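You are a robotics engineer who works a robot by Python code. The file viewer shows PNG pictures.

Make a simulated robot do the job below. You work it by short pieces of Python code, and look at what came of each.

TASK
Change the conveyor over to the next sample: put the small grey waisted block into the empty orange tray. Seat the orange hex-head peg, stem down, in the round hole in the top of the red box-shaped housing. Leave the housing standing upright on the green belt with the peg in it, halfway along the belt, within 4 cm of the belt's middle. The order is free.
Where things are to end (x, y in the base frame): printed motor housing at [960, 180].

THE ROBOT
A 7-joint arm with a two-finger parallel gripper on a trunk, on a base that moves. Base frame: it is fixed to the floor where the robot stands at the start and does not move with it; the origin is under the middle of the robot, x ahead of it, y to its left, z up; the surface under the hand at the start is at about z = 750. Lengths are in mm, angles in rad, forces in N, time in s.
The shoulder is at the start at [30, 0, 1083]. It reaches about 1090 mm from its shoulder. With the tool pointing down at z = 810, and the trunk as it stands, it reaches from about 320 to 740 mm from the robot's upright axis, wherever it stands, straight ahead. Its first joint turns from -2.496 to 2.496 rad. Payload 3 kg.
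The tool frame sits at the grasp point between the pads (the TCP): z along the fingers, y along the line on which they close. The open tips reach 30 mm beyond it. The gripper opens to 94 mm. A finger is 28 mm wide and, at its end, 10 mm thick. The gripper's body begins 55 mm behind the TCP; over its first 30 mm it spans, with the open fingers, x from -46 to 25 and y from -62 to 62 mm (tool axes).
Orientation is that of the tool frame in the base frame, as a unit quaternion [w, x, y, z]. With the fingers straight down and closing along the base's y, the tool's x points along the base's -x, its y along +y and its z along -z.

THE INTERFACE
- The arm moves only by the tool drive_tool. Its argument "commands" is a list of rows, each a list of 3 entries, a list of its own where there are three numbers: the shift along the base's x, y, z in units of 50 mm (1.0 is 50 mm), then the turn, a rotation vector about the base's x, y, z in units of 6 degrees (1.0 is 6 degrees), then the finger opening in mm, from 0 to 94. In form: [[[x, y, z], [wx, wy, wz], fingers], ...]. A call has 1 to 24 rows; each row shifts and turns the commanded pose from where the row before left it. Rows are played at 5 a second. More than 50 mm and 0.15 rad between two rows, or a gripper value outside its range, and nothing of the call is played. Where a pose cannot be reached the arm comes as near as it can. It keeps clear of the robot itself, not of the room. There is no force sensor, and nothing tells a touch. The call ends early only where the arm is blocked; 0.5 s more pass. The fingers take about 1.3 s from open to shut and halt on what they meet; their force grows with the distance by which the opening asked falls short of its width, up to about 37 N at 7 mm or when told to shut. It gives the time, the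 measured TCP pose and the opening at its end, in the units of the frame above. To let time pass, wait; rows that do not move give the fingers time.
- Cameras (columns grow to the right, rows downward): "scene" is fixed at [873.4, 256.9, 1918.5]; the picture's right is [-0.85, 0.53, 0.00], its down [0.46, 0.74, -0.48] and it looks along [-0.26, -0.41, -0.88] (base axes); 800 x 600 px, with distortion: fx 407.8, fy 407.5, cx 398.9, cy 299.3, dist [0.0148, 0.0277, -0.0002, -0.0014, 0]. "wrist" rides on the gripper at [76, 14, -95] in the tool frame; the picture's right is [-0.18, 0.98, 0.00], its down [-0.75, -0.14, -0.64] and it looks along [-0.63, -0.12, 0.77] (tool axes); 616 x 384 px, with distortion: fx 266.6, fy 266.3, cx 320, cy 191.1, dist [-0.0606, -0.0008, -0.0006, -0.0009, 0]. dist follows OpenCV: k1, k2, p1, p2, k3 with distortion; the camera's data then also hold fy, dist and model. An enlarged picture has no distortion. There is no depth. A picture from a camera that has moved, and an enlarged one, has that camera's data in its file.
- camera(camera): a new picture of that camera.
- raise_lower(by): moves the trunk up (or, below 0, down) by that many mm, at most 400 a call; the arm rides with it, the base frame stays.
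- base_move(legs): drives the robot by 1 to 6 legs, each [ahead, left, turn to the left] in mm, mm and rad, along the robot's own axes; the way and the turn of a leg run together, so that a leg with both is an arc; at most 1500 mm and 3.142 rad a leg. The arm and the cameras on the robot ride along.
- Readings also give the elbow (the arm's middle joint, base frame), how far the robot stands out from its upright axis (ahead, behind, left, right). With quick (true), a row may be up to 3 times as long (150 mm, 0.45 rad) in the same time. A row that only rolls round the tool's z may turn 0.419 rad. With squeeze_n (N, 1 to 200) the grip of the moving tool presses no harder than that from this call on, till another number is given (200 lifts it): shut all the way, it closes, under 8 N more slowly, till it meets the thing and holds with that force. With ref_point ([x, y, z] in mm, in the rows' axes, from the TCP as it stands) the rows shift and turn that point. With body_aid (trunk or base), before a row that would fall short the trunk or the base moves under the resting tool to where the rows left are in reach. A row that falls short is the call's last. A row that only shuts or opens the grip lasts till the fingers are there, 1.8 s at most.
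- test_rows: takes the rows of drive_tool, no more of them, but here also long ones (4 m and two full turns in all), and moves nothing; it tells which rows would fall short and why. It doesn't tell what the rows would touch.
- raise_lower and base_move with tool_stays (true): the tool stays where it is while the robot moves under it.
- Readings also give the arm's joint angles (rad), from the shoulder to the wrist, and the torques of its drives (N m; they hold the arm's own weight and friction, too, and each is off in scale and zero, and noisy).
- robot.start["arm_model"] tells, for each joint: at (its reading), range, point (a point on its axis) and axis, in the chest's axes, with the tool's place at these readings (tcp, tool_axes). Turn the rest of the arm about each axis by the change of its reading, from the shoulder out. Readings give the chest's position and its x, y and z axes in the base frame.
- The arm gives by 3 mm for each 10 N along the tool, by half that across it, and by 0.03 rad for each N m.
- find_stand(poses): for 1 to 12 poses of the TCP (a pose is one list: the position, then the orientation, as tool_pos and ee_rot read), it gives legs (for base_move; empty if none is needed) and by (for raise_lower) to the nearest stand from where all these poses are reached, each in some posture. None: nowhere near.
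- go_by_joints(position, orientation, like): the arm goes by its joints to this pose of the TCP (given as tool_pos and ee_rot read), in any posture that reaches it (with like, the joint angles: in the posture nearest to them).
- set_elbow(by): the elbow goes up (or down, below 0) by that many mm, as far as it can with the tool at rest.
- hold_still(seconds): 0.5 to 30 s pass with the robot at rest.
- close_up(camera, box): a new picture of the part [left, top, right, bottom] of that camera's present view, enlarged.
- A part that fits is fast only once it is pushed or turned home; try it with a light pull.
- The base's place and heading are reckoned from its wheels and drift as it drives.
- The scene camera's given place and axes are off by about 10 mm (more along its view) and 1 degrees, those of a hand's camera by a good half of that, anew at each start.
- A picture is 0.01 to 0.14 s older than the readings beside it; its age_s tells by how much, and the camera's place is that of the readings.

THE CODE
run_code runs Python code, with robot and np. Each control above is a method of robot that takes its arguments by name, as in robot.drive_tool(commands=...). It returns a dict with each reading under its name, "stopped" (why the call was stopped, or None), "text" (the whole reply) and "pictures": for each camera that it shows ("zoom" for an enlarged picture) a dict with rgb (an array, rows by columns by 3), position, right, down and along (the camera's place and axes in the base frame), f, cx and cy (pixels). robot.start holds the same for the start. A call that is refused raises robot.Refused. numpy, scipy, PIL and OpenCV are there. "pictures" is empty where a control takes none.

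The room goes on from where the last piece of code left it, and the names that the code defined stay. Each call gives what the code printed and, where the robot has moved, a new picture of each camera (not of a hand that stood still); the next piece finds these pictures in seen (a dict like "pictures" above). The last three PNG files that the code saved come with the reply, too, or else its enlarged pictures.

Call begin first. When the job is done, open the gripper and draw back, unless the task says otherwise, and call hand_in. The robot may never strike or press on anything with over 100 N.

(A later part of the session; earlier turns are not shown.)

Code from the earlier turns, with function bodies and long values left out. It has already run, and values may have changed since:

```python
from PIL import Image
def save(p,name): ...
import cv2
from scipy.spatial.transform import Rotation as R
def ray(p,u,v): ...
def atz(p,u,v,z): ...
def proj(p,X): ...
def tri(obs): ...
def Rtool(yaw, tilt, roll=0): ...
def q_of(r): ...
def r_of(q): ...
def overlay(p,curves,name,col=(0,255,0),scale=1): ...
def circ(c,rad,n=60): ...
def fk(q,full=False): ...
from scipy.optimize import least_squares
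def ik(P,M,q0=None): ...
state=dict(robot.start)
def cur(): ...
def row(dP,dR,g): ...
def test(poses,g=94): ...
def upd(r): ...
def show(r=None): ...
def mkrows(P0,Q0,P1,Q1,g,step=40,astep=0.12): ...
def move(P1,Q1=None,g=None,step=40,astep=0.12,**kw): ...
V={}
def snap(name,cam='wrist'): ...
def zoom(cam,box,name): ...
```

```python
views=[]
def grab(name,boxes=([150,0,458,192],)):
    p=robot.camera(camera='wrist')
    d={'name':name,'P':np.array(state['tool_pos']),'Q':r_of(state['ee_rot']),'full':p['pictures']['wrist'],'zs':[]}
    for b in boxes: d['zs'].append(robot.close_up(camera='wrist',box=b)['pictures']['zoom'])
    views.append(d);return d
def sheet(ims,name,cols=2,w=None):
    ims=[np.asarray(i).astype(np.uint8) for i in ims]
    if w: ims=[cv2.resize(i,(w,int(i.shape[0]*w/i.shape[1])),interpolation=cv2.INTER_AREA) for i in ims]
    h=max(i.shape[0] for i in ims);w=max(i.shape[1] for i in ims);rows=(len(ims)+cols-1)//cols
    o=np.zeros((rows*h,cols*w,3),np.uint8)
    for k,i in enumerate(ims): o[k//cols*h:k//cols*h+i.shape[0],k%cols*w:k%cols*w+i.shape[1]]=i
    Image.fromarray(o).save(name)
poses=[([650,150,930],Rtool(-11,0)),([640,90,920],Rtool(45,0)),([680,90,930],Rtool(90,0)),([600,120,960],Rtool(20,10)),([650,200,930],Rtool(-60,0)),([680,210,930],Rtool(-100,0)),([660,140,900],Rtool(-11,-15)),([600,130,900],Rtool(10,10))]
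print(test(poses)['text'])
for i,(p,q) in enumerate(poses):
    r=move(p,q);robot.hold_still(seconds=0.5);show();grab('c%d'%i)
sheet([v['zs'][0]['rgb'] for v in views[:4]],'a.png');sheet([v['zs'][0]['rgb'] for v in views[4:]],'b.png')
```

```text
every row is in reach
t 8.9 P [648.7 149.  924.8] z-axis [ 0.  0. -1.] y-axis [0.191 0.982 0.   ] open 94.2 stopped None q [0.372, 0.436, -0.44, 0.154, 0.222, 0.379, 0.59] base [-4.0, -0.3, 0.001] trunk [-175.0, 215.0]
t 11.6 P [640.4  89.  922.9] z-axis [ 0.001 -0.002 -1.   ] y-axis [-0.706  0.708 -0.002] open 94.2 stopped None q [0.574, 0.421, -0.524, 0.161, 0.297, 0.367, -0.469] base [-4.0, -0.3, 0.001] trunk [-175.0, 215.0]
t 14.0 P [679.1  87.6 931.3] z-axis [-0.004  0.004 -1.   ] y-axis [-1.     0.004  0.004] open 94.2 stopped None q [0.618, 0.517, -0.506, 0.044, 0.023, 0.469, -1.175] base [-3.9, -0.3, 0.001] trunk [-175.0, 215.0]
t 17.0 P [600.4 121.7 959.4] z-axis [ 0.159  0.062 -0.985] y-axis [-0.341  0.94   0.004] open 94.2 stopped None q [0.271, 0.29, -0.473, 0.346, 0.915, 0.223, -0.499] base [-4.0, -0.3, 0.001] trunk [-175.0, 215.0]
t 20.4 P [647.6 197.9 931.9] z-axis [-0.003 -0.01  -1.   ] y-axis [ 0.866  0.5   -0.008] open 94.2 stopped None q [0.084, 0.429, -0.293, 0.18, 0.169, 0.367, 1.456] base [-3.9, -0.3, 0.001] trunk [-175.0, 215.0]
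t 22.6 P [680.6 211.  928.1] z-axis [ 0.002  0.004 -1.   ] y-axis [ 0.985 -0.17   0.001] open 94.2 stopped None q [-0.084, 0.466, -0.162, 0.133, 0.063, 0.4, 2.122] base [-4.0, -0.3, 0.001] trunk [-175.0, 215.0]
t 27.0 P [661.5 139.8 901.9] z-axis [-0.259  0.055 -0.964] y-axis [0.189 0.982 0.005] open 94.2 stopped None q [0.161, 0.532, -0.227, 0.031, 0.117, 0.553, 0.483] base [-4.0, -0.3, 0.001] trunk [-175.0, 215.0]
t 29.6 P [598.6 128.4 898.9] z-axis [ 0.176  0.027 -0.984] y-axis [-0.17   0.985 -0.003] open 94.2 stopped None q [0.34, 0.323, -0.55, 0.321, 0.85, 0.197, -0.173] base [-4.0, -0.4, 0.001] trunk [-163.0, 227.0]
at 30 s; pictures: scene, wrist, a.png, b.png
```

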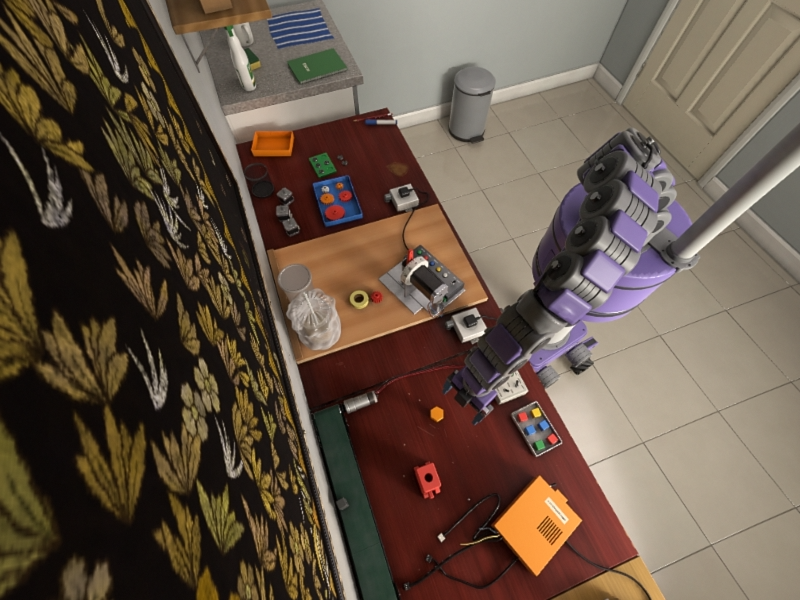

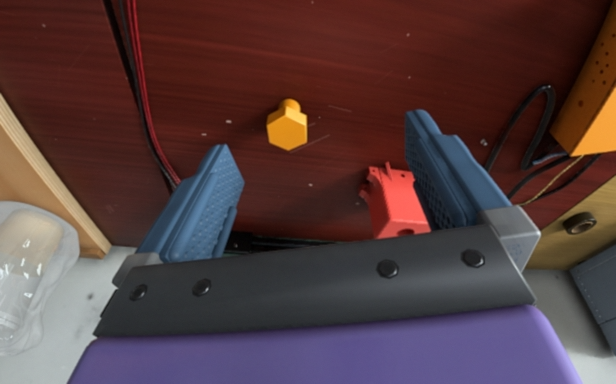

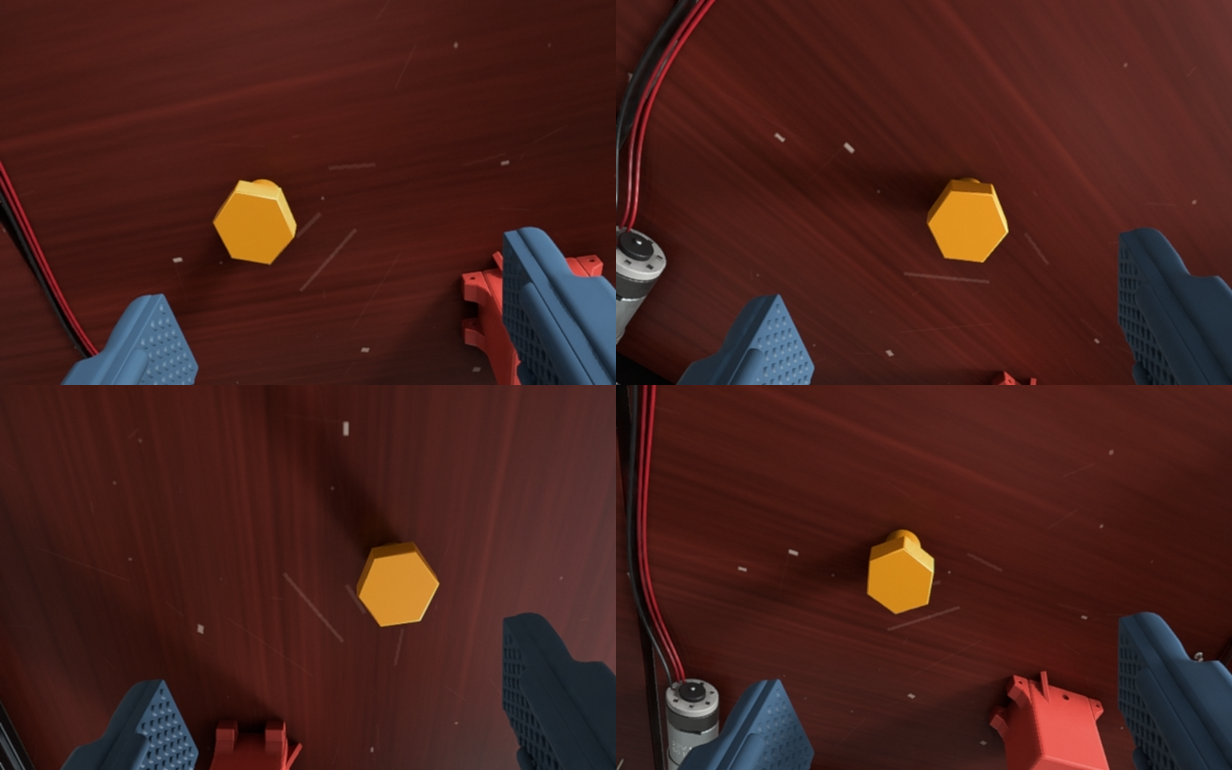

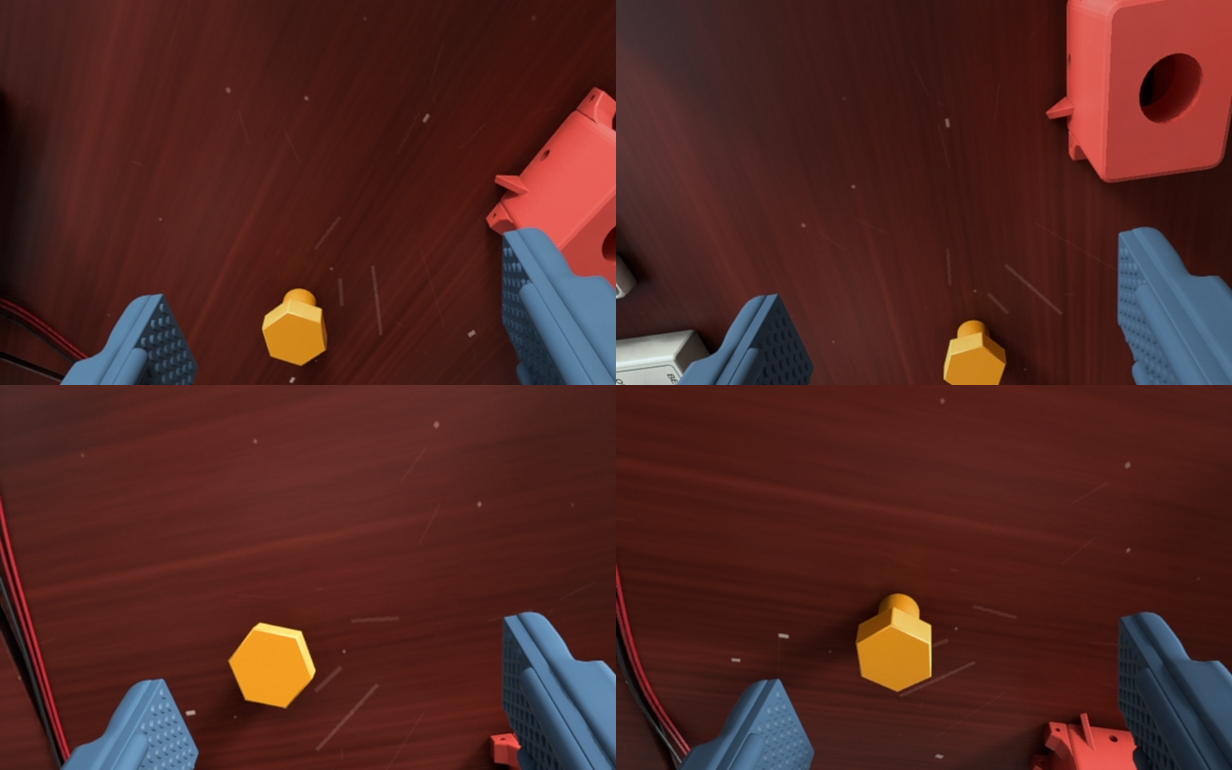

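```python
from scipy import ndimage as ndi
def specks(p):
    im=np.asarray(p['rgb']).astype(float);g=im[...,1]
    bg=ndi.median_filter(g,21);d=ndi.gaussian_filter(g-bg,0.7)
    Rb=ndi.median_filter(im[...,0],21)
    table=(Rb>1.3*bg)&(Rb<140)&(bg<75)
    table=ndi.binary_erosion(table,iterations=8)
    lab,n=ndi.label(d>14);out=[]
    for i,s in enumerate(ndi.find_objects(lab)):
        m=lab==i+1
        if m.sum()<4 or m.sum()>130 or max(s[0].stop-s[0].start,s[1].stop-s[1].start)>17: continue
        v,u=ndi.center_of_mass(d*m)
        if table[int(v),int(u)]: out.append((u,v))
    return out
obs=[]
for k,v in enumerate(views):
    p=v['zs'][0]
    for u,w in specks(p): obs.append((k,u,w,atz(p,u,w,750)))
from scipy.cluster.hierarchy import fcluster,linkage
XY=np.array([o[3][:2] for o in obs]);cl=fcluster(linkage(XY,'average'),11,'distance')
tracks=[]
for c in set(cl):
    oo=[obs[i] for i in np.where(cl==c)[0]]
    ks=[o[0] for o in oo]
    if len(set(ks))>=3 and len(set(ks))==len(ks):
        tracks.append(oo);print(c,ks,np.mean([o[3] for o in oo],0),np.std([o[3] for o in oo],0))
def corr(p,c):
    M=np.array([p['right'],p['down'],p['along']],float).T
    U,_,Vt=np.linalg.svd(M);M=U@Vt
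    M2=M@R.from_rotvec(c[:3]).as_matrix()
    o=dict(p);o['position']=np.array(p['position'])+M@c[3:6];o['right'],o['down'],o['along']=M2.T
    return o
def pj(p,X):
    d=np.array(X,float)-p['position'];z=d@p['along']
    return np.stack([p['cx']+p['f']*(d@p['right'])/z,p['cy']+p['f']*(d@p['down'])/z],-1)
def res(x):
    c=x[:6];zt=x[6];pts=x[7:].reshape(-1,2);cams=[corr(v['zs'][0],c) for v in views];o=[]
    for X,t in zip(pts,tracks):
        for k,u,w,_ in t: o+=list(pj(cams[k],[X[0],X[1],zt])-[u,w])
    return np.r_[o,c[:3]/0.01*0.5,c[3:]/5*0.5]
x0=np.r_[np.zeros(6),750,np.concatenate([np.mean([o[3][:2] for o in t],0) for t in tracks])]
s=least_squares(res,x0,loss='soft_l1',x_scale='jac');print(s.x[:7],np.sqrt(np.mean(s.fun**2)),np.sqrt(np.mean(res(x0)**2)))
print(np.degrees(s.x[:3]));print(s.fun[:-6].reshape(-1,2).round(1).tolist())
J=s.jac;print(np.sqrt(np.diag(np.linalg.inv(J.T@J)))[:7])
CW=s.x[:6];ZT=s.x[6];SPK=s.x[7:].reshape(-1,2);print(SPK)
```

```text
1 [0, 2, 3, 4, 5, 6, 7] [622.515 215.71  750.   ] [0.987 1.284 0.   ]
2 [1, 3, 4, 5, 6, 7] [585.96  206.468 750.   ] [1.067 1.301 0.   ]
4 [0, 1, 2, 3, 4, 5] [681.272 227.162 750.   ] [0.965 1.585 0.   ]
6 [1, 2, 4, 5, 6, 7] [562.519 129.707 750.   ] [0.858 1.715 0.   ]
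10 [0, 3, 4, 5, 6, 7] [663.11  134.064 750.   ] [1.098 1.04  0.   ]
14 [1, 2, 3] [655.125  90.92  750.   ] [4.562 2.779 0.   ]
16 [1, 3, 7] [679.562   9.485 750.   ] [0.439 0.933 0.   ]
17 [0, 1, 2, 3, 6, 7] [664.458  40.474 750.   ] [0.598 1.105 0.   ]
18 [0, 1, 2, 3, 6] [675.307  62.937 750.   ] [0.654 1.139 0.   ]
22 [0, 1, 2, 3, 4, 7] [765.427 119.936 750.   ] [0.461 1.459 0.   ]
24 [0, 2, 3, 6, 7] [751.634 194.229 750.   ] [3.314 1.947 0.   ]
32 [0, 3, 6] [652.681 -39.689 750.   ] [3.265 2.741 0.   ]
[ -0.002  -0.007  -0.006   2.581   2.922  -5.095 751.125] 2.4789150497786183 2.8250258062427145
[-0.129 -0.427 -0.318]
[[1.4, -0.2], [-0.7, 0.1], [-0.5, 1.2], [-0.7, 0.8], [-0.3, 0.6], [0.4, 0.0], [-0.0, -0.8], [0.7, 0.4], [-0.6, 1.7], [-0.6, 0.6], [0.1, -0.0], [0.6, -0.3], [-0.2, -0.5], [1.7, 0.3], [0.8, -0.3], [-0.6, 0.1], [-0.1, 1.0], [-0.1, 0.6], [-1.0, 0.9], [0.8, 0.4], [-0.6, 0.3], [-0.4, 0.7], [0.4, -0.7], [-0.1, -0.1], [-0.7, -0.3], [0.8, 0.2], [-0.2, 0.7], [-0.3, 0.8], [-0.8, 0.1], [0.1, 0.2], [0.0, -0.9], [-1.0, 8.5], [11.1, -4.5], [13.1, 0.0], [0.1, -0.2], [-0.4, 1.1], [0.3, -0.6], [0.3, 0.1], [1.3, -0.6], [-1.6, -0.5], [-0.0, 0.5], [-0.3, 0.1], [0.4, -1.3], [0.4, -0.2], [1.4, -0.7], [-1.2, -0.3], [-0.0, 0.5], [-0.4, -0.2], [0.5, 0.3], [1.0, -1.1], [-1.1, -0.1], [-0.0, 0.1], [-0.1, 1.0], [0.4, -1.4], [3.4, -1.7], [-7.6, -6.3], [-1.3, -2.7], [2.1, 0.7], [-0.4, -7.5], [-5.4, -2.2], [-0.6, 9.6], [7.4, -0.1]]
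[0.004 0.006 0.006 1.566 1.139 1.883 0.689]
[[622.639 216.469]
 [585.541 206.993]
 [682.181 228.455]
 [561.492 129.134]
 [664.114 133.08 ]
 [654.772  93.978]
 [681.793   7.173]
 [665.917  38.9  ]
 [676.86   61.951]
 [768.299 119.705]
 [753.152 194.239]
 [655.978 -44.254]]
at 30 s; pictures: none, as the robot has not moved
```

```python
tracks=[t for t in tracks if np.std([o[3] for o in t],0).max()<2.0]
hexo={0:[(236,193),(214,227),(232,260),(271,264),(296,232),(279,197)],
1:[(945,192),(928,227),(945,258),(983,262),(1007,230),(991,195)],
2:[(376,559),(357,594),(381,626),(420,622),(439,585),(415,555)],
6:[(260,624),(229,662),(246,700),(287,708),(315,676),(299,634)],
7:[(891,621),(858,641),(860,675),(897,692),(931,677),(930,641)]}
off={0:(0,0),1:(616,0),2:(0,385),6:(0,385),7:(616,385)}
def res2(x):
    c=x[:6];zt=x[6];hx=x[7:12];pts=x[12:].reshape(-1,2);cams=[corr(v['zs'][0],c) for v in views];o=[]
    for X,t in zip(pts,tracks):
        for k,u,w,_ in t: o+=list(pj(cams[k],[X[0],X[1],zt])-[u,w])
    C=np.array([[hx[0]+hx[3]*np.cos(hx[4]+i*np.pi/3),hx[1]+hx[3]*np.sin(hx[4]+i*np.pi/3),hx[2]] for i in range(6)])
    for k,l in hexo.items():
        U=pj(cams[k],C)
        for uv in l:
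            d=U-(np.array(uv)-off[k]);o+=list(0.5*d[np.argmin(np.linalg.norm(d,axis=1))])
    return np.r_[o,c[:3]/0.01*0.5,c[3:]/5*0.5]
print([atz(corr(views[0]['zs'][0],CW),u,v,795) for u,v in hexo[0]])
best=None
for a in [0,0.35,0.7]:
    x0=np.r_[CW,751,648,92,795,19,a,np.concatenate([np.mean([o[3][:2] for o in t],0) for t in tracks])]
    s=least_squares(res2,x0,loss='soft_l1',x_scale='jac')
    if best is None or s.cost<best.cost:best=s
s=best;print(s.x[:12],np.sqrt(np.mean(s.fun**2)));J=s.jac;print(np.sqrt(np.diag(np.linalg.inv(J.T@J)))[:12])
CW=s.x[:6];ZT=s.x[6];PEG=s.x[7:12];SPK=s.x[12:].reshape(-1,2);print(np.degrees(CW[:3]),np.degrees(PEG[4]))
C=lambda p:corr(p,CW)
print('hole',tri([(C(V['z3b']),427,284),(C(V['z2']),277,32),(C(views[5]['zs'][0]),1171-616,88)]))
```

```text
[array([633.604, 104.976, 795.   ]), array([643.8  ,  87.352, 795.   ]), array([661.788,  86.826, 795.   ]), array([670.803, 103.849, 795.   ]), array([660.298, 122.475, 795.   ]), array([642.39 , 122.312, 795.   ])]
[ -0.005  -0.003  -0.007   1.233   2.565  -6.009 751.195 652.787 103.394
 792.257  19.595  -0.023] 0.8344209333939877
[0.004 0.006 0.005 1.37  1.066 1.776 0.652 0.421 0.454 0.922 0.264 0.014]
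[-0.264 -0.164 -0.392] -1.3196990771168327
hole (array([771.207, 223.739, 818.271]), [1.4266981872365923, 1.7613735835967865, 1.0223491799815647])
at 30 s; pictures: none, as the robot has not moved
```

```python
def settle(t=0.5): return upd(robot.hold_still(seconds=t))
poses=[([730,130,940],Rtool(25,15)),([720,290,940],Rtool(-35,15))]
print(test(poses)['text'])
r=move([650,130,950],Rtool(10,10))
for i,(p,q) in enumerate(poses):
    r=move(p,q);settle();show()
    f=snap('h%d'%i)
    u,v=proj(C(f),[771,224,795]);zoom('wrist',[int(u-80),max(0,int(v-55)),int(u+80),max(0,int(v-55))+110],'h%dh'%i)
    u,v=proj(C(f),[970,165,815]);print(u,v);zoom('wrist',[int(u-48),int(v-30),int(u+48),int(v+30)],'h%db'%i)
sheet([V[k]['rgb'] for k in ['h0h','h0b','h1h','h1b']],'a.png')
sheet([V[k]['rgb'] for k in ['h0','h1']],'b.png')
```

```text
every row is in reach
t 33.2 P [733.1 129.4 939. ] z-axis [ 0.235  0.111 -0.966] y-axis [-0.425  0.905  0.001] open 94.2 stopped None q [0.4, 0.452, -0.396, 0.138, 0.208, 0.304, -0.143] base [-4.0, -0.3, 0.001] trunk [-170.0, 220.0]
297.01813689918936 212.50251072211734
t 36.1 P [718.3 291.9 941.9] z-axis [ 0.215 -0.149 -0.965] y-axis [0.571 0.821 0.001] open 94.2 stopped None q [-0.178, 0.539, -0.213, 0.01, -0.267, 0.466, 1.244] base [-4.0, -0.4, 0.001] trunk [-170.0, 220.0]
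370.3271288032331 218.50346073221934
at 36 s; pictures: scene, wrist, h1b.png, a.png, b.png
```

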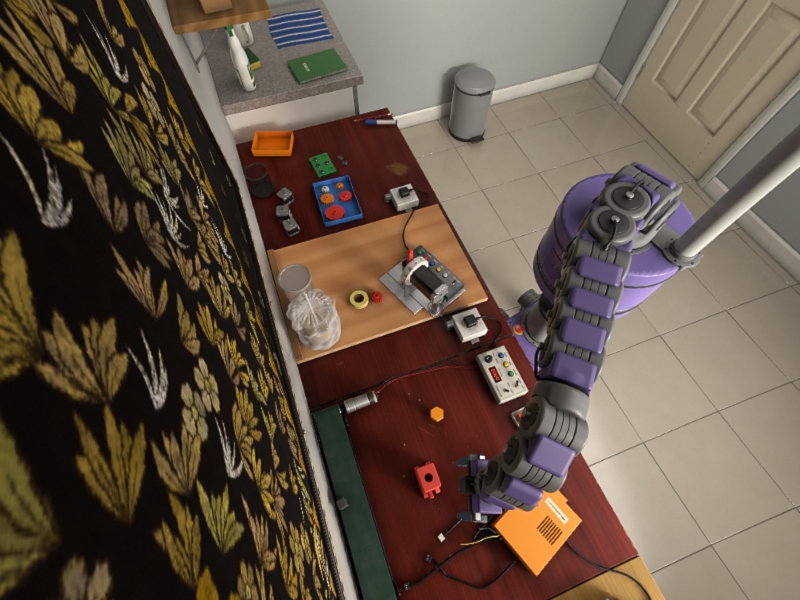

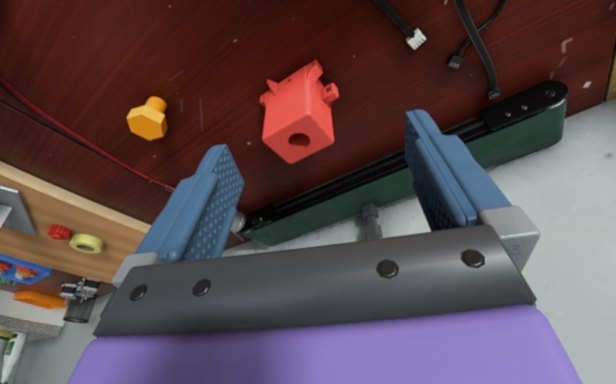

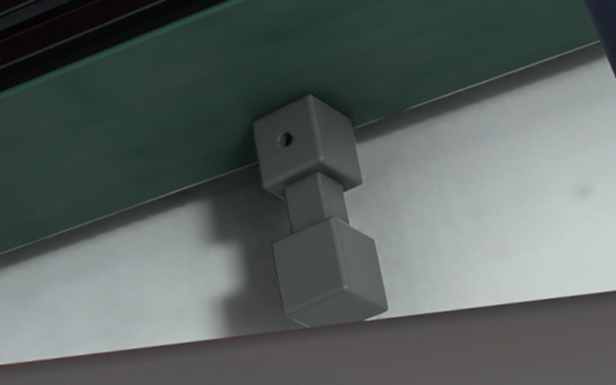

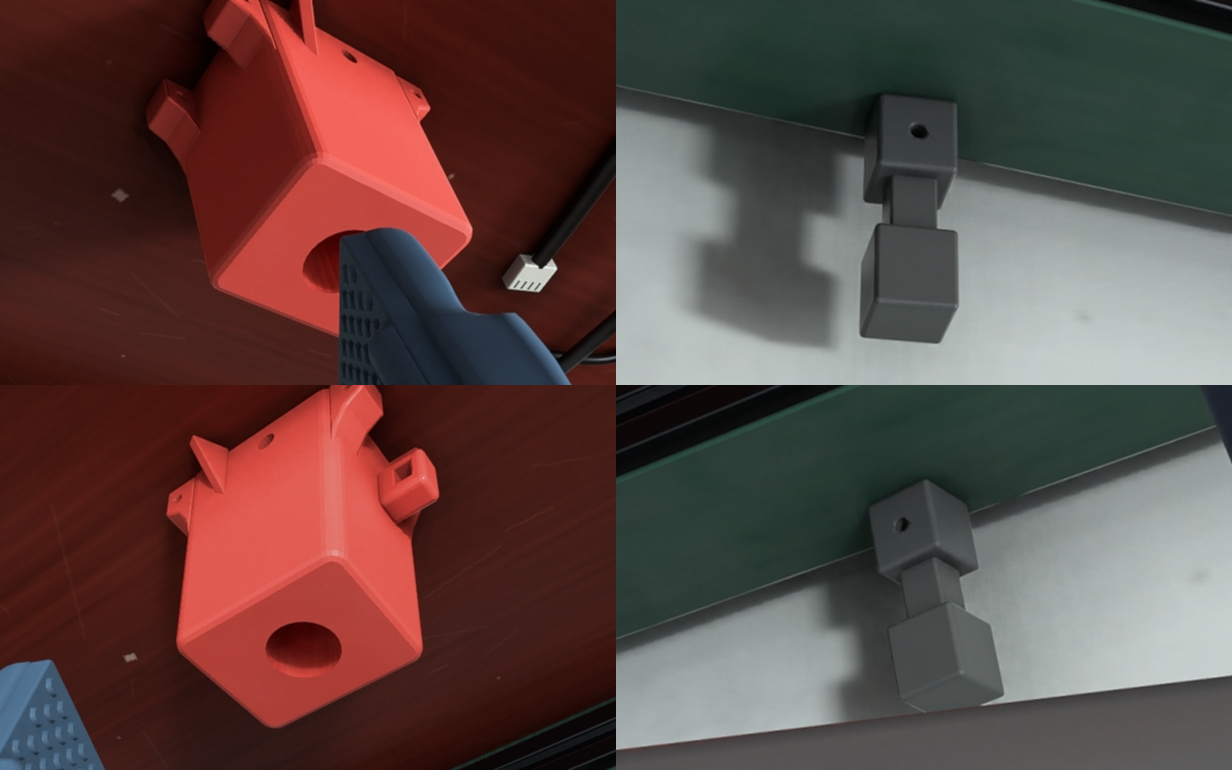

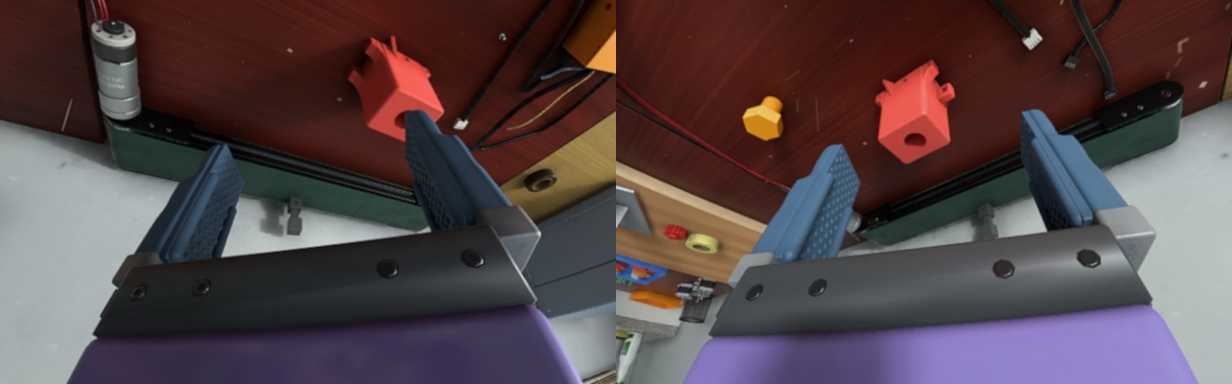

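```python
def T(*o): 
    X,e=tri([(C(V[k]),u,v) for k,u,v in o]);return X,np.round(e,1)
nv=np.array([np.cos(np.radians(-11.3)),np.sin(np.radians(-11.3)),0]);tv=np.array([-nv[1],nv[0],0])
def nt(X): return np.round([X@nv,X@tv,X[2]],1)
def P_(name,*o):
    X,e=T(*o);print(name,X.round(1),nt(X),e);return X
P_('blk hole',('z3c',281,133),('h0b',919-616,131),('h1b',285,139))
P_('blk bottom front R',('z3c',248,111),('h0b',879-616,94),('h1b',252,122))
P_('blk bottom front L',('z3c',311,96),('h0b',957-616,100),('h1b',311,93))
P_('blk top front R',('z3c',265,291),('h0b',874-616,302),('h1b',284,313))
P_('blk top front L',('z3c',335,277),('h0b',958-616,306),('h1b',346,288))
P_('blk top back L',('z3c',353,306),('h0b',941-616,343),('h1b',388,309))
P_('blk top back R',('z3c',284,320),('h0b',860-616,336))
P_('blk upper cube bottom front R',('z3c',258,226),('h0b',876-616,224),('h1b',273,241))
P_('wall spot',('z3c',519,232),('h0b',1085-616,318),('h1b',582,191))
P_('hole',('z3b',427,284),('z2',277,32),('h1h',304,650-385))
P_('hs front R',('z3b',299,229),('h0h',317,156),('h1h',177,641-385))
P_('hs front L',('z3b',536,186),('h0h',474,232),('h1h',334,555-385))
P_('hs back R',('z3b',327,371),('h0h',212,285),('h1h',273,731-385))
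P_('hs back L',('z3b',534,337),('h1h',425,655-385))
for n,u,v in [('belt near',0,278),('belt near',590,186)]: print(n,nt(atz(C(V['z3a']),u,v,782)))
for n,u,v in [('belt far',0,186),('belt far',616,97)]: print(n,nt(atz(C(V['z3c']),u,v,782)))
for n,u,v in [('belt corners',50,235),('',85,277),('',580,133),('',546,196)]: X=atz(C(V['z2']),u,v,782);print(n,X,nt(X))
print(nt(np.array([960,180,0.])))
```

```text
blk hole [966.9 162.3 799.5] [916.4 348.6 799.5] [1.3 0.6 0.8]
blk bottom front R [967.9 153.  789.5] [919.2 339.7 789.5] [0.8 0.4 0.5]
blk bottom front L [967.7 171.6 789.5] [915.3 357.9 789.5] [1.4 0.7 0.9]
blk top front R [968.6 153.  843.9] [919.8 339.8 843.9] [1.3 0.7 0.7]
blk top front L [967.8 171.7 844.3] [915.4 358.  844.3] [1.2 0.6 0.7]
blk top back L [985.9 171.5 844.5] [933.2 361.3 844.5] [1.2 0.6 0.8]
blk top back R [981.4 152.6 846.6] [932.4 341.9 846.6] [0. 0.]
blk upper cube bottom front R [968.7 152.9 824.5] [919.9 339.8 824.5] [1.4 0.6 0.9]
wall spot [1013.9  214.8  820.1] [952.2 409.3 820.1] [1.5 1.  0.9]
hole [766.6 224.2 826.5] [707.8 370.1 826.5] [0.4 1.7 1.5]
hs front R [738.3 202.6 828.5] [684.2 343.4 828.5] [1.6 0.9 1.2]
hs front L [749.4 255.7 828.9] [684.8 397.6 828.9] [0.4 1.  0.9]
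hs back R [780.6 193.  830. ] [727.6 342.3 830. ] [1.8 1.  1.6]
hs back L [794.2 247.1 827.7] [730.4 398.  827.7] [0.3 0.3]
belt near [877.8 211.4 782. ]
belt near [875.  444.8 782. ]
belt far [953.2 260.5 782. ]
belt far [950.6 441.6 782. ]
belt corners [878.107 -66.103 782.   ] [874.  107.2 782. ]
 [950.401 -83.624 782.   ] [948.4 104.2 782. ]
 [975.591 445.48  782.   ] [869.4 628.  782. ]
 [1049.837  431.334  782.   ] [945.  628.7 782. ]
[906.1 364.6   0. ]
at 36 s; pictures: none, as the robot has not moved
```

```python
poses=[([550,330,1020],Rtool(-20,15)),([230,520,980],Rtool(-11,20)),([150,560,820],Rtool(-35,25))]
print(test(poses)['text'])
for p,q in poses[:2]:
    r=move(p,q);show()
```

```text
every row is in reach
t 38.4 P [ 547.2  327.7 1021.8] z-axis [ 0.243 -0.094 -0.965] y-axis [ 0.348  0.938 -0.004] open 94.2 stopped None q [-0.091, 0.286, -0.492, 0.276, 0.417, 0.295, 1.056] base [-4.0, -0.3, 0.001] trunk [-170.0, 220.0]
t 41.4 P [231.9 520.9 976. ] z-axis [ 0.339 -0.057 -0.939] y-axis [0.19  0.982 0.01 ] open 94.2 stopped None q [-0.822, 0.286, -0.525, 0.319, 0.36, 0.281, 1.648] base [-4.0, -0.4, 0.001] trunk [-175.0, 215.0]
at 41 s; pictures: scene, wrist
```

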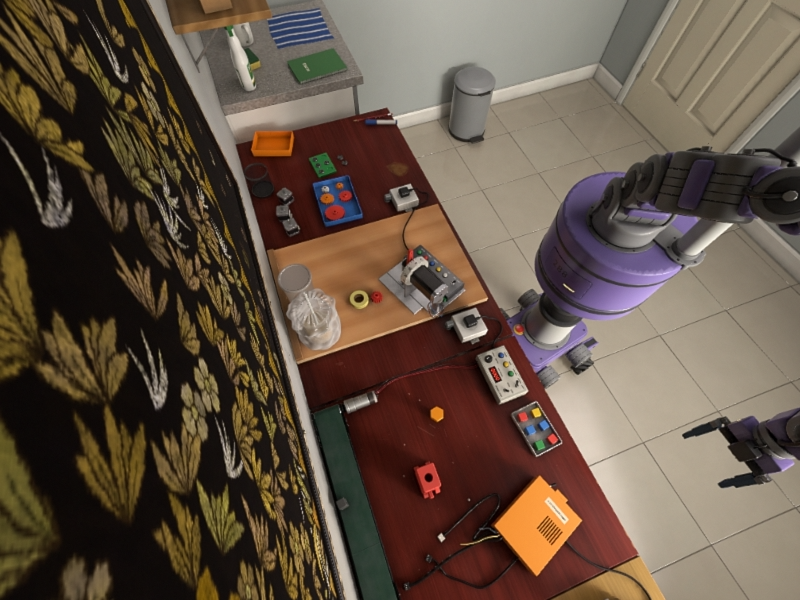

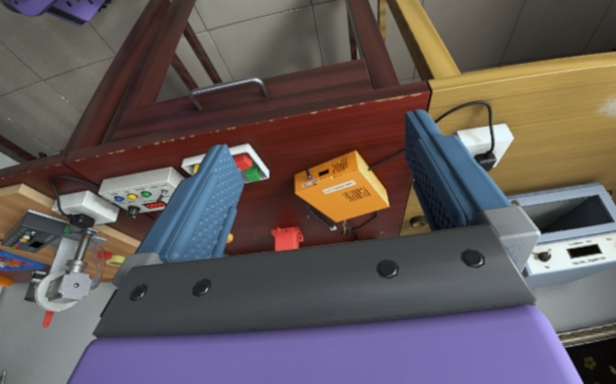

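```python
snap('u0')
poses=[([200,520,960],Rtool(-30,-5))]
print(test(poses)['text'])
for p,q in poses:
    r=move(p,q);show()
f=snap('u1')
zoom('wrist',[60,0,440,200],'u1z')
```

```text
every row is in reach
t 42.9 P [201.5 519.7 961.8] z-axis [-0.077  0.045 -0.996] y-axis [0.495 0.869 0.001] open 94.2 stopped None q [-0.958, 0.3, -0.272, 0.377, 0.644, 0.243, 1.424] base [-3.9, -0.3, 0.001] trunk [-175.0, 215.0]
at 43 s; pictures: scene, wrist, u1z.png
```

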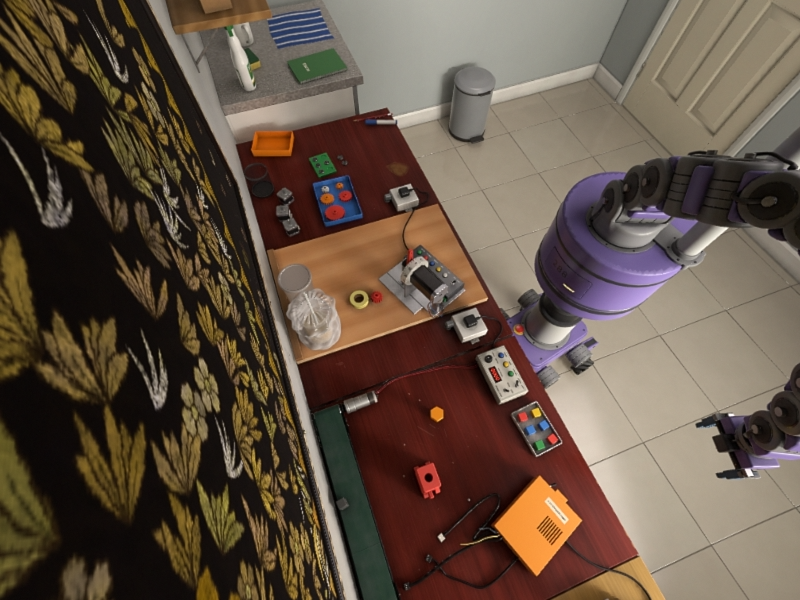

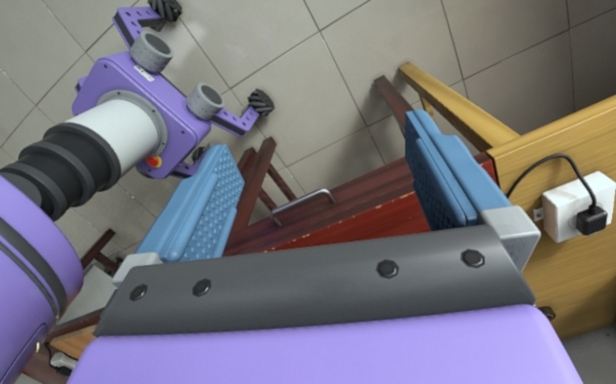

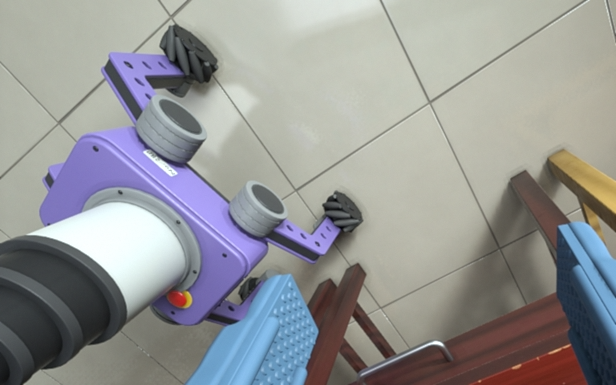

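```python
p=C(V['u1z'])
for n,u,v,z in [('right leg foot a',357,264,0),('right leg foot b',367,274,0),('right leg foot c',347,268,0),('left leg foot a',510,181,0),('left leg foot b',526,170,0),('next leg',330,278,0),('wheel front',342,211,50),('wheel back',190,52,50),('wheel front tip',362,222,50),('wheel front tip',340,232,60)]:
    X=atz(p,u,v,z);print(n,X.round(0),nt(X))
P_('handle L',('u0',261,81),('u1',327,191))
P_('handle R',('u0',192,94),('u1',272,213))
P_('desk corner',('u0',431,92),('u1',492,158))
for u,v in [(70,155),(250,124),(431,92)]: print(nt(atz(C(V['u0']),u,v,751)))
overlay(C(V['u1']),[[np.array([a,b,50.]) for a,b in [(290,269),(-293,269),(-293,-269),(290,-269),(290,269)]],circ([0,0,850],180),circ([0,0,800],180)],'a.png',scale=2)
```

```text
right leg foot a [356.  82.   0.] [332.8 149.6   0. ]
right leg foot b [397.  81.   0.] [373.2 157.6   0. ]
right leg foot c [346.  49.   0.] [329.2 116.2   0. ]
left leg foot a [448. 552.   0.] [331.6 629.    0. ]
left leg foot b [452. 597.   0.] [326.3 674.3   0. ]
next leg [335. -14.   0.] [331.4  52.    0. ]
wheel front [220. 181.  50.] [179.8 220.3  50. ]
wheel back [-212.  180.   50.] [-243.2  134.7   50. ]
wheel front tip [273. 200.  50.] [228.1 249.6  50. ]
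wheel front tip [253. 140.  60.] [220.4 186.6  60. ]
handle L [371.9 384.9 658.5] [289.2 450.3 658.5] [0. 0.]
handle R [339.5 271.4 667.9] [279.7 332.6 667.9] [0.5 0.5]
desk corner [420.1 632.3 752.3] [288.1 702.3 752.3] [1.5 1.5]
[281.7 115.4 751. ]
[292.1 437.1 751. ]
[290.1 701.6 751. ]
at 43 s; pictures: a.png
```

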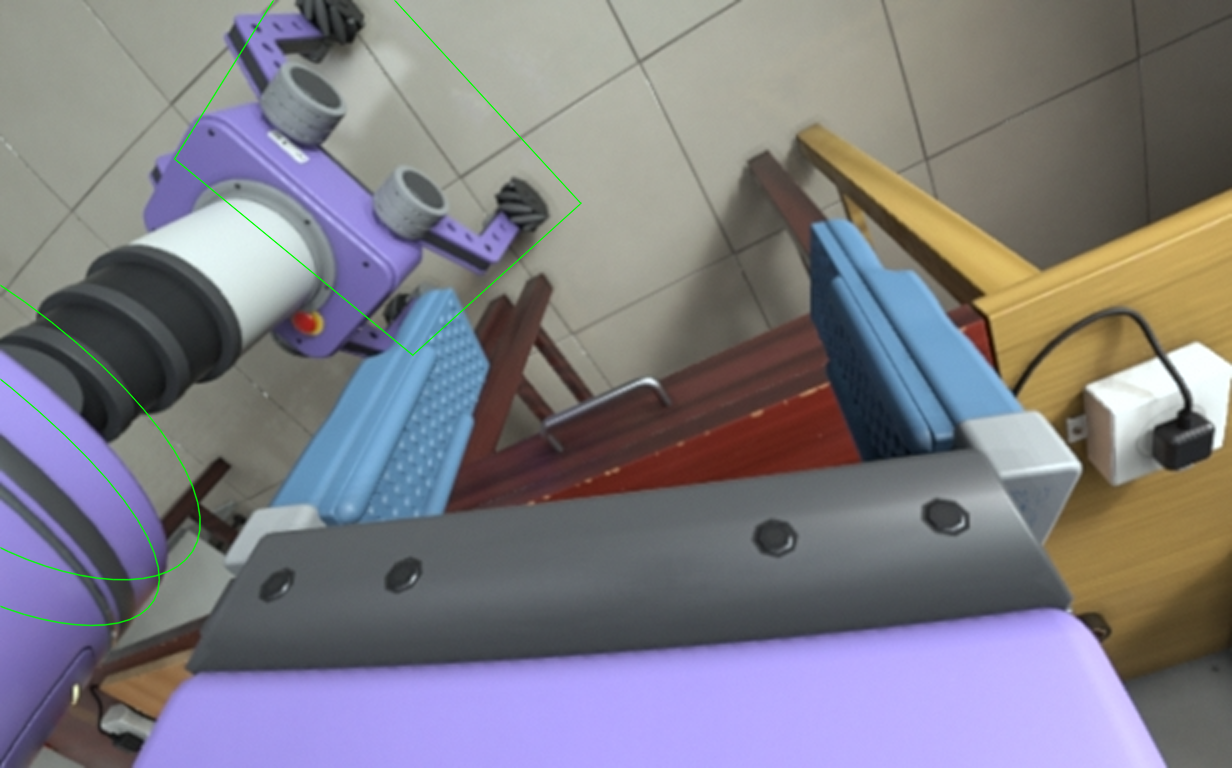

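```python
poses=[([450,330,1060],Rtool(-11,10)),([560,0,1100],Rtool(0,10))]
print(test(poses)['text'])
for p,q in poses:
    r=move(p,q);show()
r=upd(robot.base_move(legs=[[0,0,-0.198],[0,362,0]]));print(r['text'])
```

```text
every row is in reach
t 45.7 P [ 450.8  329.6 1056.5] z-axis [ 0.172 -0.041 -0.984] y-axis [ 0.193  0.981 -0.007] open 94.2 stopped None q [-0.581, 0.218, -0.19, 0.422, 0.23, 0.227, 0.852] base [-4.0, -0.3, 0.001] trunk [-175.0, 215.0]
t 48.7 P [ 561.9    1.1 1103.5] z-axis [ 0.167  0.001 -0.986] y-axis [0.006 1.    0.002] open 94.2 stopped None q [-0.063, 0.183, 0.082, 0.436, -0.208, 0.229, 0.12] base [-4.0, -0.3, 0.001] trunk [-175.0, 215.0]
t: 52.4
tool_pos: [626.9, 262.0, 1102.9]
ee_rot: [0.084, 0.099, 0.992, -0.008]
opening: 94.2
joint angles: [-0.063, 0.183, 0.082, 0.436, -0.209, 0.227, 0.119]
joint torques: [0.48, -14.57, -0.98, -3.47, -0.09, -0.04, -0.02]
elbow: [426.7, 283.0, 1499.6]
trunk travel left (down, up): [-176.0, 214.0]
robot x, y, heading: [75.7, 369.2, -0.197]
stands out: [597.0, 290.0, 261.0, 267.0]
chest position: [79.3, 370.0, 1168.6]
chest axes: [[0.9812, -0.193, -0.0023], [0.193, 0.9812, -0.0032], [0.0029, 0.0027, 1.0]]
at 52 s; pictures: scene, wrist
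```

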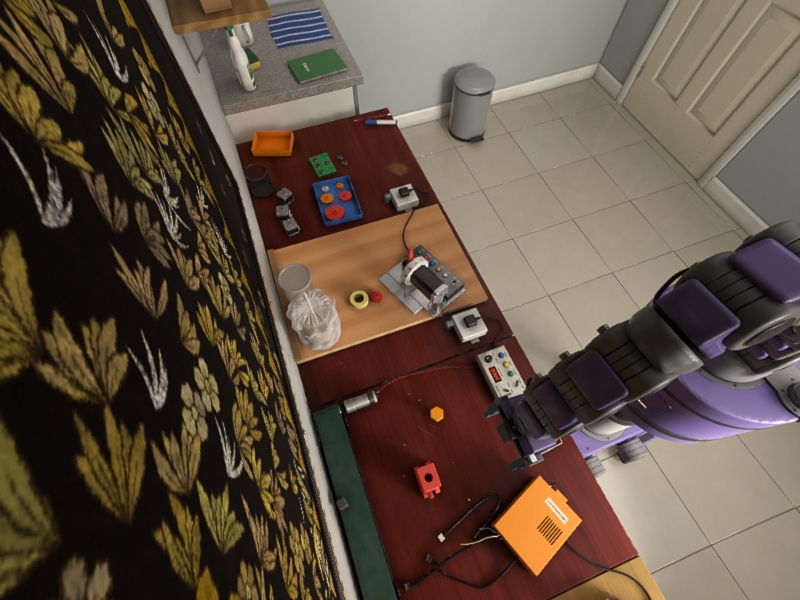

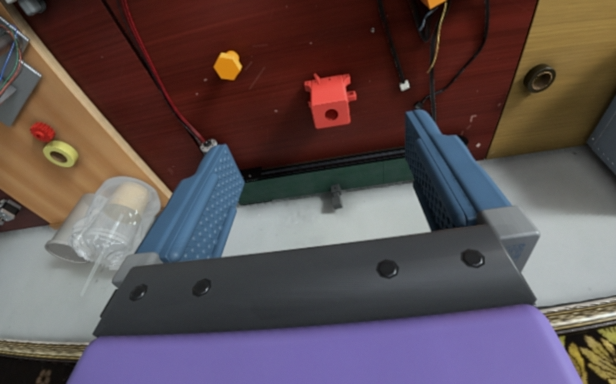

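```python
p=C(zoom('wrist',[190,30,390,155],'d0'))
overlay(p,[circ([652.8,103.4,792.3],19.6),circ([766.6,224.2,826.5],10)],'a.png',scale=2)
r=upd(robot.raise_lower(by=-130));show()
def W(n,t,z): return n*nv+t*tv+np.array([0,0,z])
for tilt in [20,30,40]:
    r=test([(W(700,360,950),Rtool(-11,tilt))]+[(W(n,360,850),Rtool(-11,tilt)) for n in range(800,1000,10)])
    print(tilt,r['text'])
```

```text
t 54.5 P [626.9 258.9 972.9] z-axis [ 0.165 -0.03  -0.986] y-axis [0.197 0.98  0.003] open 94.2 stopped None q [-0.059, 0.183, 0.077, 0.436, -0.195, 0.225, 0.113] base [75.6, 369.0, -0.197] trunk [-46.0, 344.0]
20 would fall short: row 8, 9, 10, 11, 12, 13, 14, 15, 16, 17, 18, 19, 20, 21 (row 8: the arm can't take that pose from this posture; short by 13.0 mm and 0.0 rad; no clear posture reaches the last pose from here; it does with the base 200.0 mm ahead and 0.0 to the left; with body_aid the robot looks for a place from which the rows are in reach)
30 would fall short: row 11, 12, 13, 14, 15, 16, 17, 18, 19, 20, 21 (row 11: the arm can't take that pose from this posture; short by 7.0 mm and 0.0 rad; no clear posture reaches the last pose from here; it does with the base 200.0 mm ahead and 0.0 to the left; with body_aid the robot looks for a place from which the rows are in reach)
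40 would fall short: row 14, 15, 16, 17, 18, 19, 20, 21 (row 14: the arm can't take that pose from this posture; short by 5.0 mm and 0.0 rad; no clear posture reaches the last pose from here; it does with the base 100.0 mm ahead and 0.0 to the left; with body_aid the robot looks for a place from which the rows are in reach)
at 54 s; pictures: scene, wrist, d0.png, a.png
```

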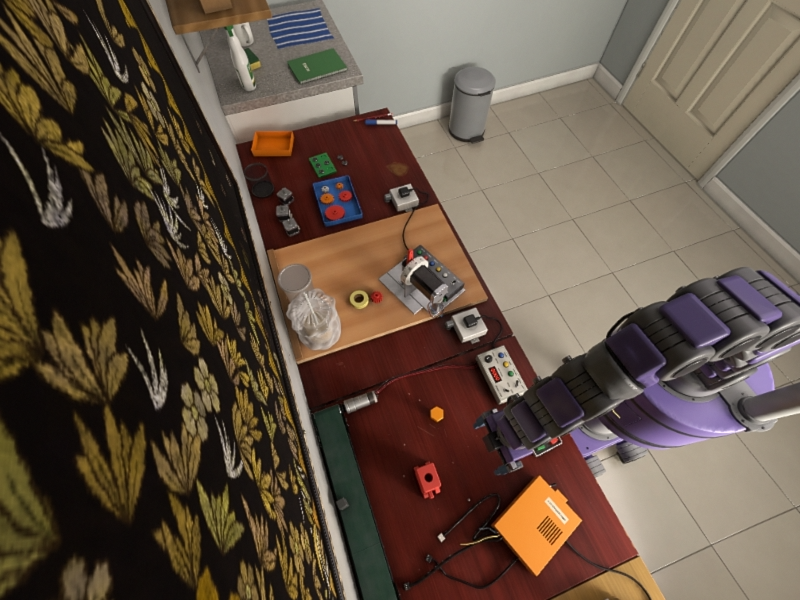

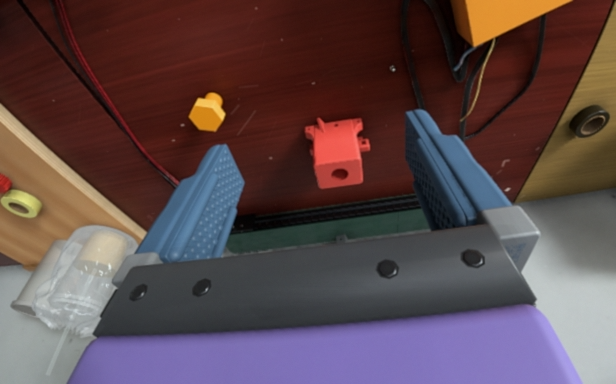

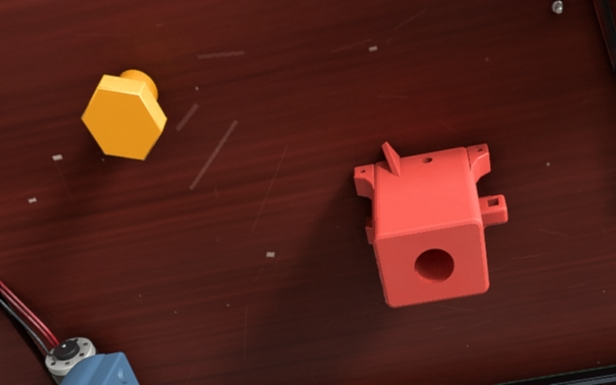

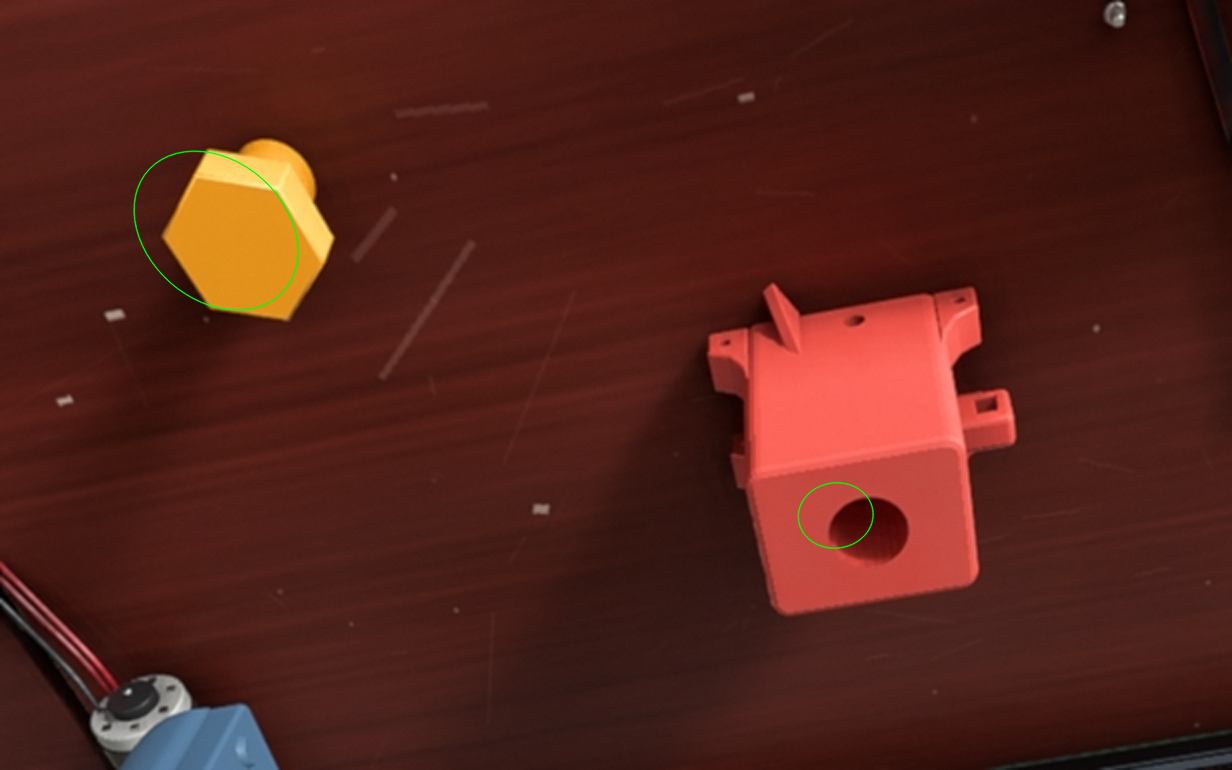

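```python
r=upd(robot.base_move(legs=[[28,10,0]]));print(r['text'])
b=state['robot x, y, heading'];print(nt(np.array([b[0],b[1],0])))
for tilt in [0,30,35,40]:
    r=test([(W(700,360,950),Rtool(-11,tilt))]+[(W(n,360,850),Rtool(-11,tilt)) for n in range(760,980,10)])
    print(tilt,r['text'][:260])
```

```text
t: 55.9
tool_pos: [656.7, 266.0, 974.4]
ee_rot: [0.084, 0.098, 0.992, -0.007]
opening: 94.2
joint angles: [-0.061, 0.183, 0.075, 0.436, -0.194, 0.225, 0.117]
joint torques: [0.83, -15.1, -0.28, -3.55, -0.15, -0.11, -0.05]
elbow: [459.3, 291.2, 1371.9]
trunk travel left (down, up): [-48.0, 342.0]
robot x, y, heading: [103.8, 374.4, -0.19]
stands out: [597.0, 298.0, 267.0, 270.0]
chest position: [105.9, 372.2, 1040.4]
chest axes: [[0.9812, -0.1927, -0.0025], [0.1927, 0.9813, -0.0008], [0.0026, 0.0003, 1.0]]
[ 28.4 387.5   0. ]
0 would fall short: row 6, 7, 8, 9, 10, 11, 12, 13, 14, 15, 16, 17, 18, 19, 20, 21, 22, 23 (row 6: the arm can't take that pose from this posture; short by 6.0 mm and 0.0 rad; no clear posture reaches the last pose from here; it does with the base 200.0 mm ahead
30 would fall short: row 18, 19, 20, 21, 22, 23 (row 18: the arm can't take that pose from this posture; short by 9.0 mm and 0.0 rad; no clear posture reaches the last pose from here; it does with the base 100.0 mm ahead and 0.0 to the left; it does with the tool
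35 would fall short: row 19, 20, 21, 22, 23 (row 19: the arm can't take that pose from this posture; short by 3.0 mm and 0.0 rad; no clear posture reaches the last pose from here; it does with the base 100.0 mm ahead and 0.0 to the left; it does with the tool tur
40 would fall short: row 21, 22, 23 (row 21: the arm can't take that pose from this posture; short by 7.0 mm and 0.0 rad; no clear posture reaches the last pose from here; it does with the base 100.0 mm ahead and 0.0 to the left; it does with the tool turned by [
at 56 s; pictures: scene, wrist
```

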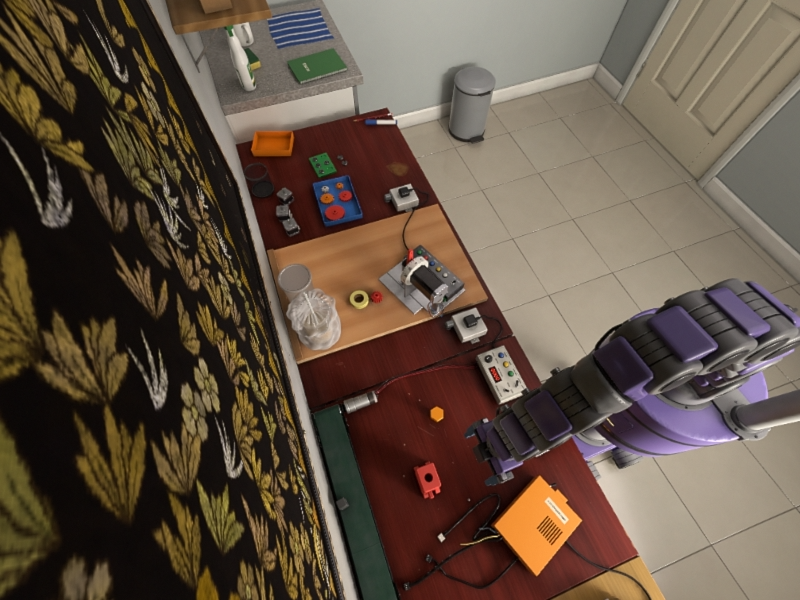

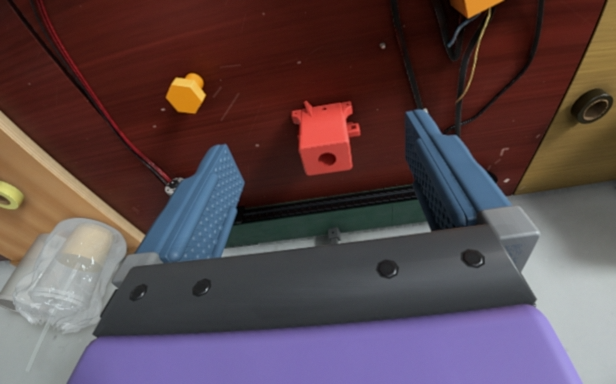

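```python
views1=views;views=[]
H0=W(712,378,890);G0=W(624,237,860)
poses=[(H0,Rtool(y,0)) for y in [-11,-71,-131,49,109]]
print(test(poses)['text'])
move(W(700,378,930),Rtool(-11,0))
for i,(p,q) in enumerate(poses):
    r=move(p,q,astep=0.14);settle();show();grab('H%d'%i,boxes=([150,0,458,192],[250,70,390,170]))
sheet([v['zs'][1]['rgb'] for v in views],'a.png')
```

```text
every row is in reach
t 58.8 P [774.7 230.4 890.9] z-axis [-0.006 -0.001 -1.   ] y-axis [ 0.187  0.982 -0.003] open 94.2 stopped None q [-0.152, 0.375, 0.127, 0.201, -0.117, 0.4, -0.04] base [103.9, 374.8, -0.19] trunk [-48.0, 342.0]
t 61.4 P [770.  229.3 891.8] z-axis [-0.001 -0.002 -1.   ] y-axis [ 0.945  0.327 -0.002] open 94.2 stopped None q [-0.223, 0.372, 0.183, 0.204, -0.175, 0.396, 1.0] base [104.0, 374.8, -0.19] trunk [-48.0, 342.0]
t 64.0 P [772.  231.5 890.9] z-axis [-0.003 -0.008 -1.   ] y-axis [ 0.754 -0.657  0.003] open 94.2 stopped None q [-0.19, 0.37, 0.154, 0.204, -0.154, 0.398, 2.061] base [103.9, 374.8, -0.19] trunk [-43.0, 347.0]
t 68.1 P [771.  230.4 889.7] z-axis [-0.005 -0.007 -1.   ] y-axis [-0.358 -0.934  0.009] open 94.2 stopped None q [-0.857, 0.545, 0.588, -0.049, 0.054, 0.581, 3.005] base [103.9, 374.8, -0.19] trunk [-61.0, 329.0]
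t 68.9 P [771.  230.4 889.7] z-axis [-0.005 -0.007 -1.   ] y-axis [-0.358 -0.934  0.009] open 94.2 stopped None q [-0.857, 0.545, 0.588, -0.049, 0.054, 0.581, 3.005] base [103.9, 374.8, -0.19] trunk [-61.0, 329.0]
at 69 s; pictures: scene, wrist, a.png
```

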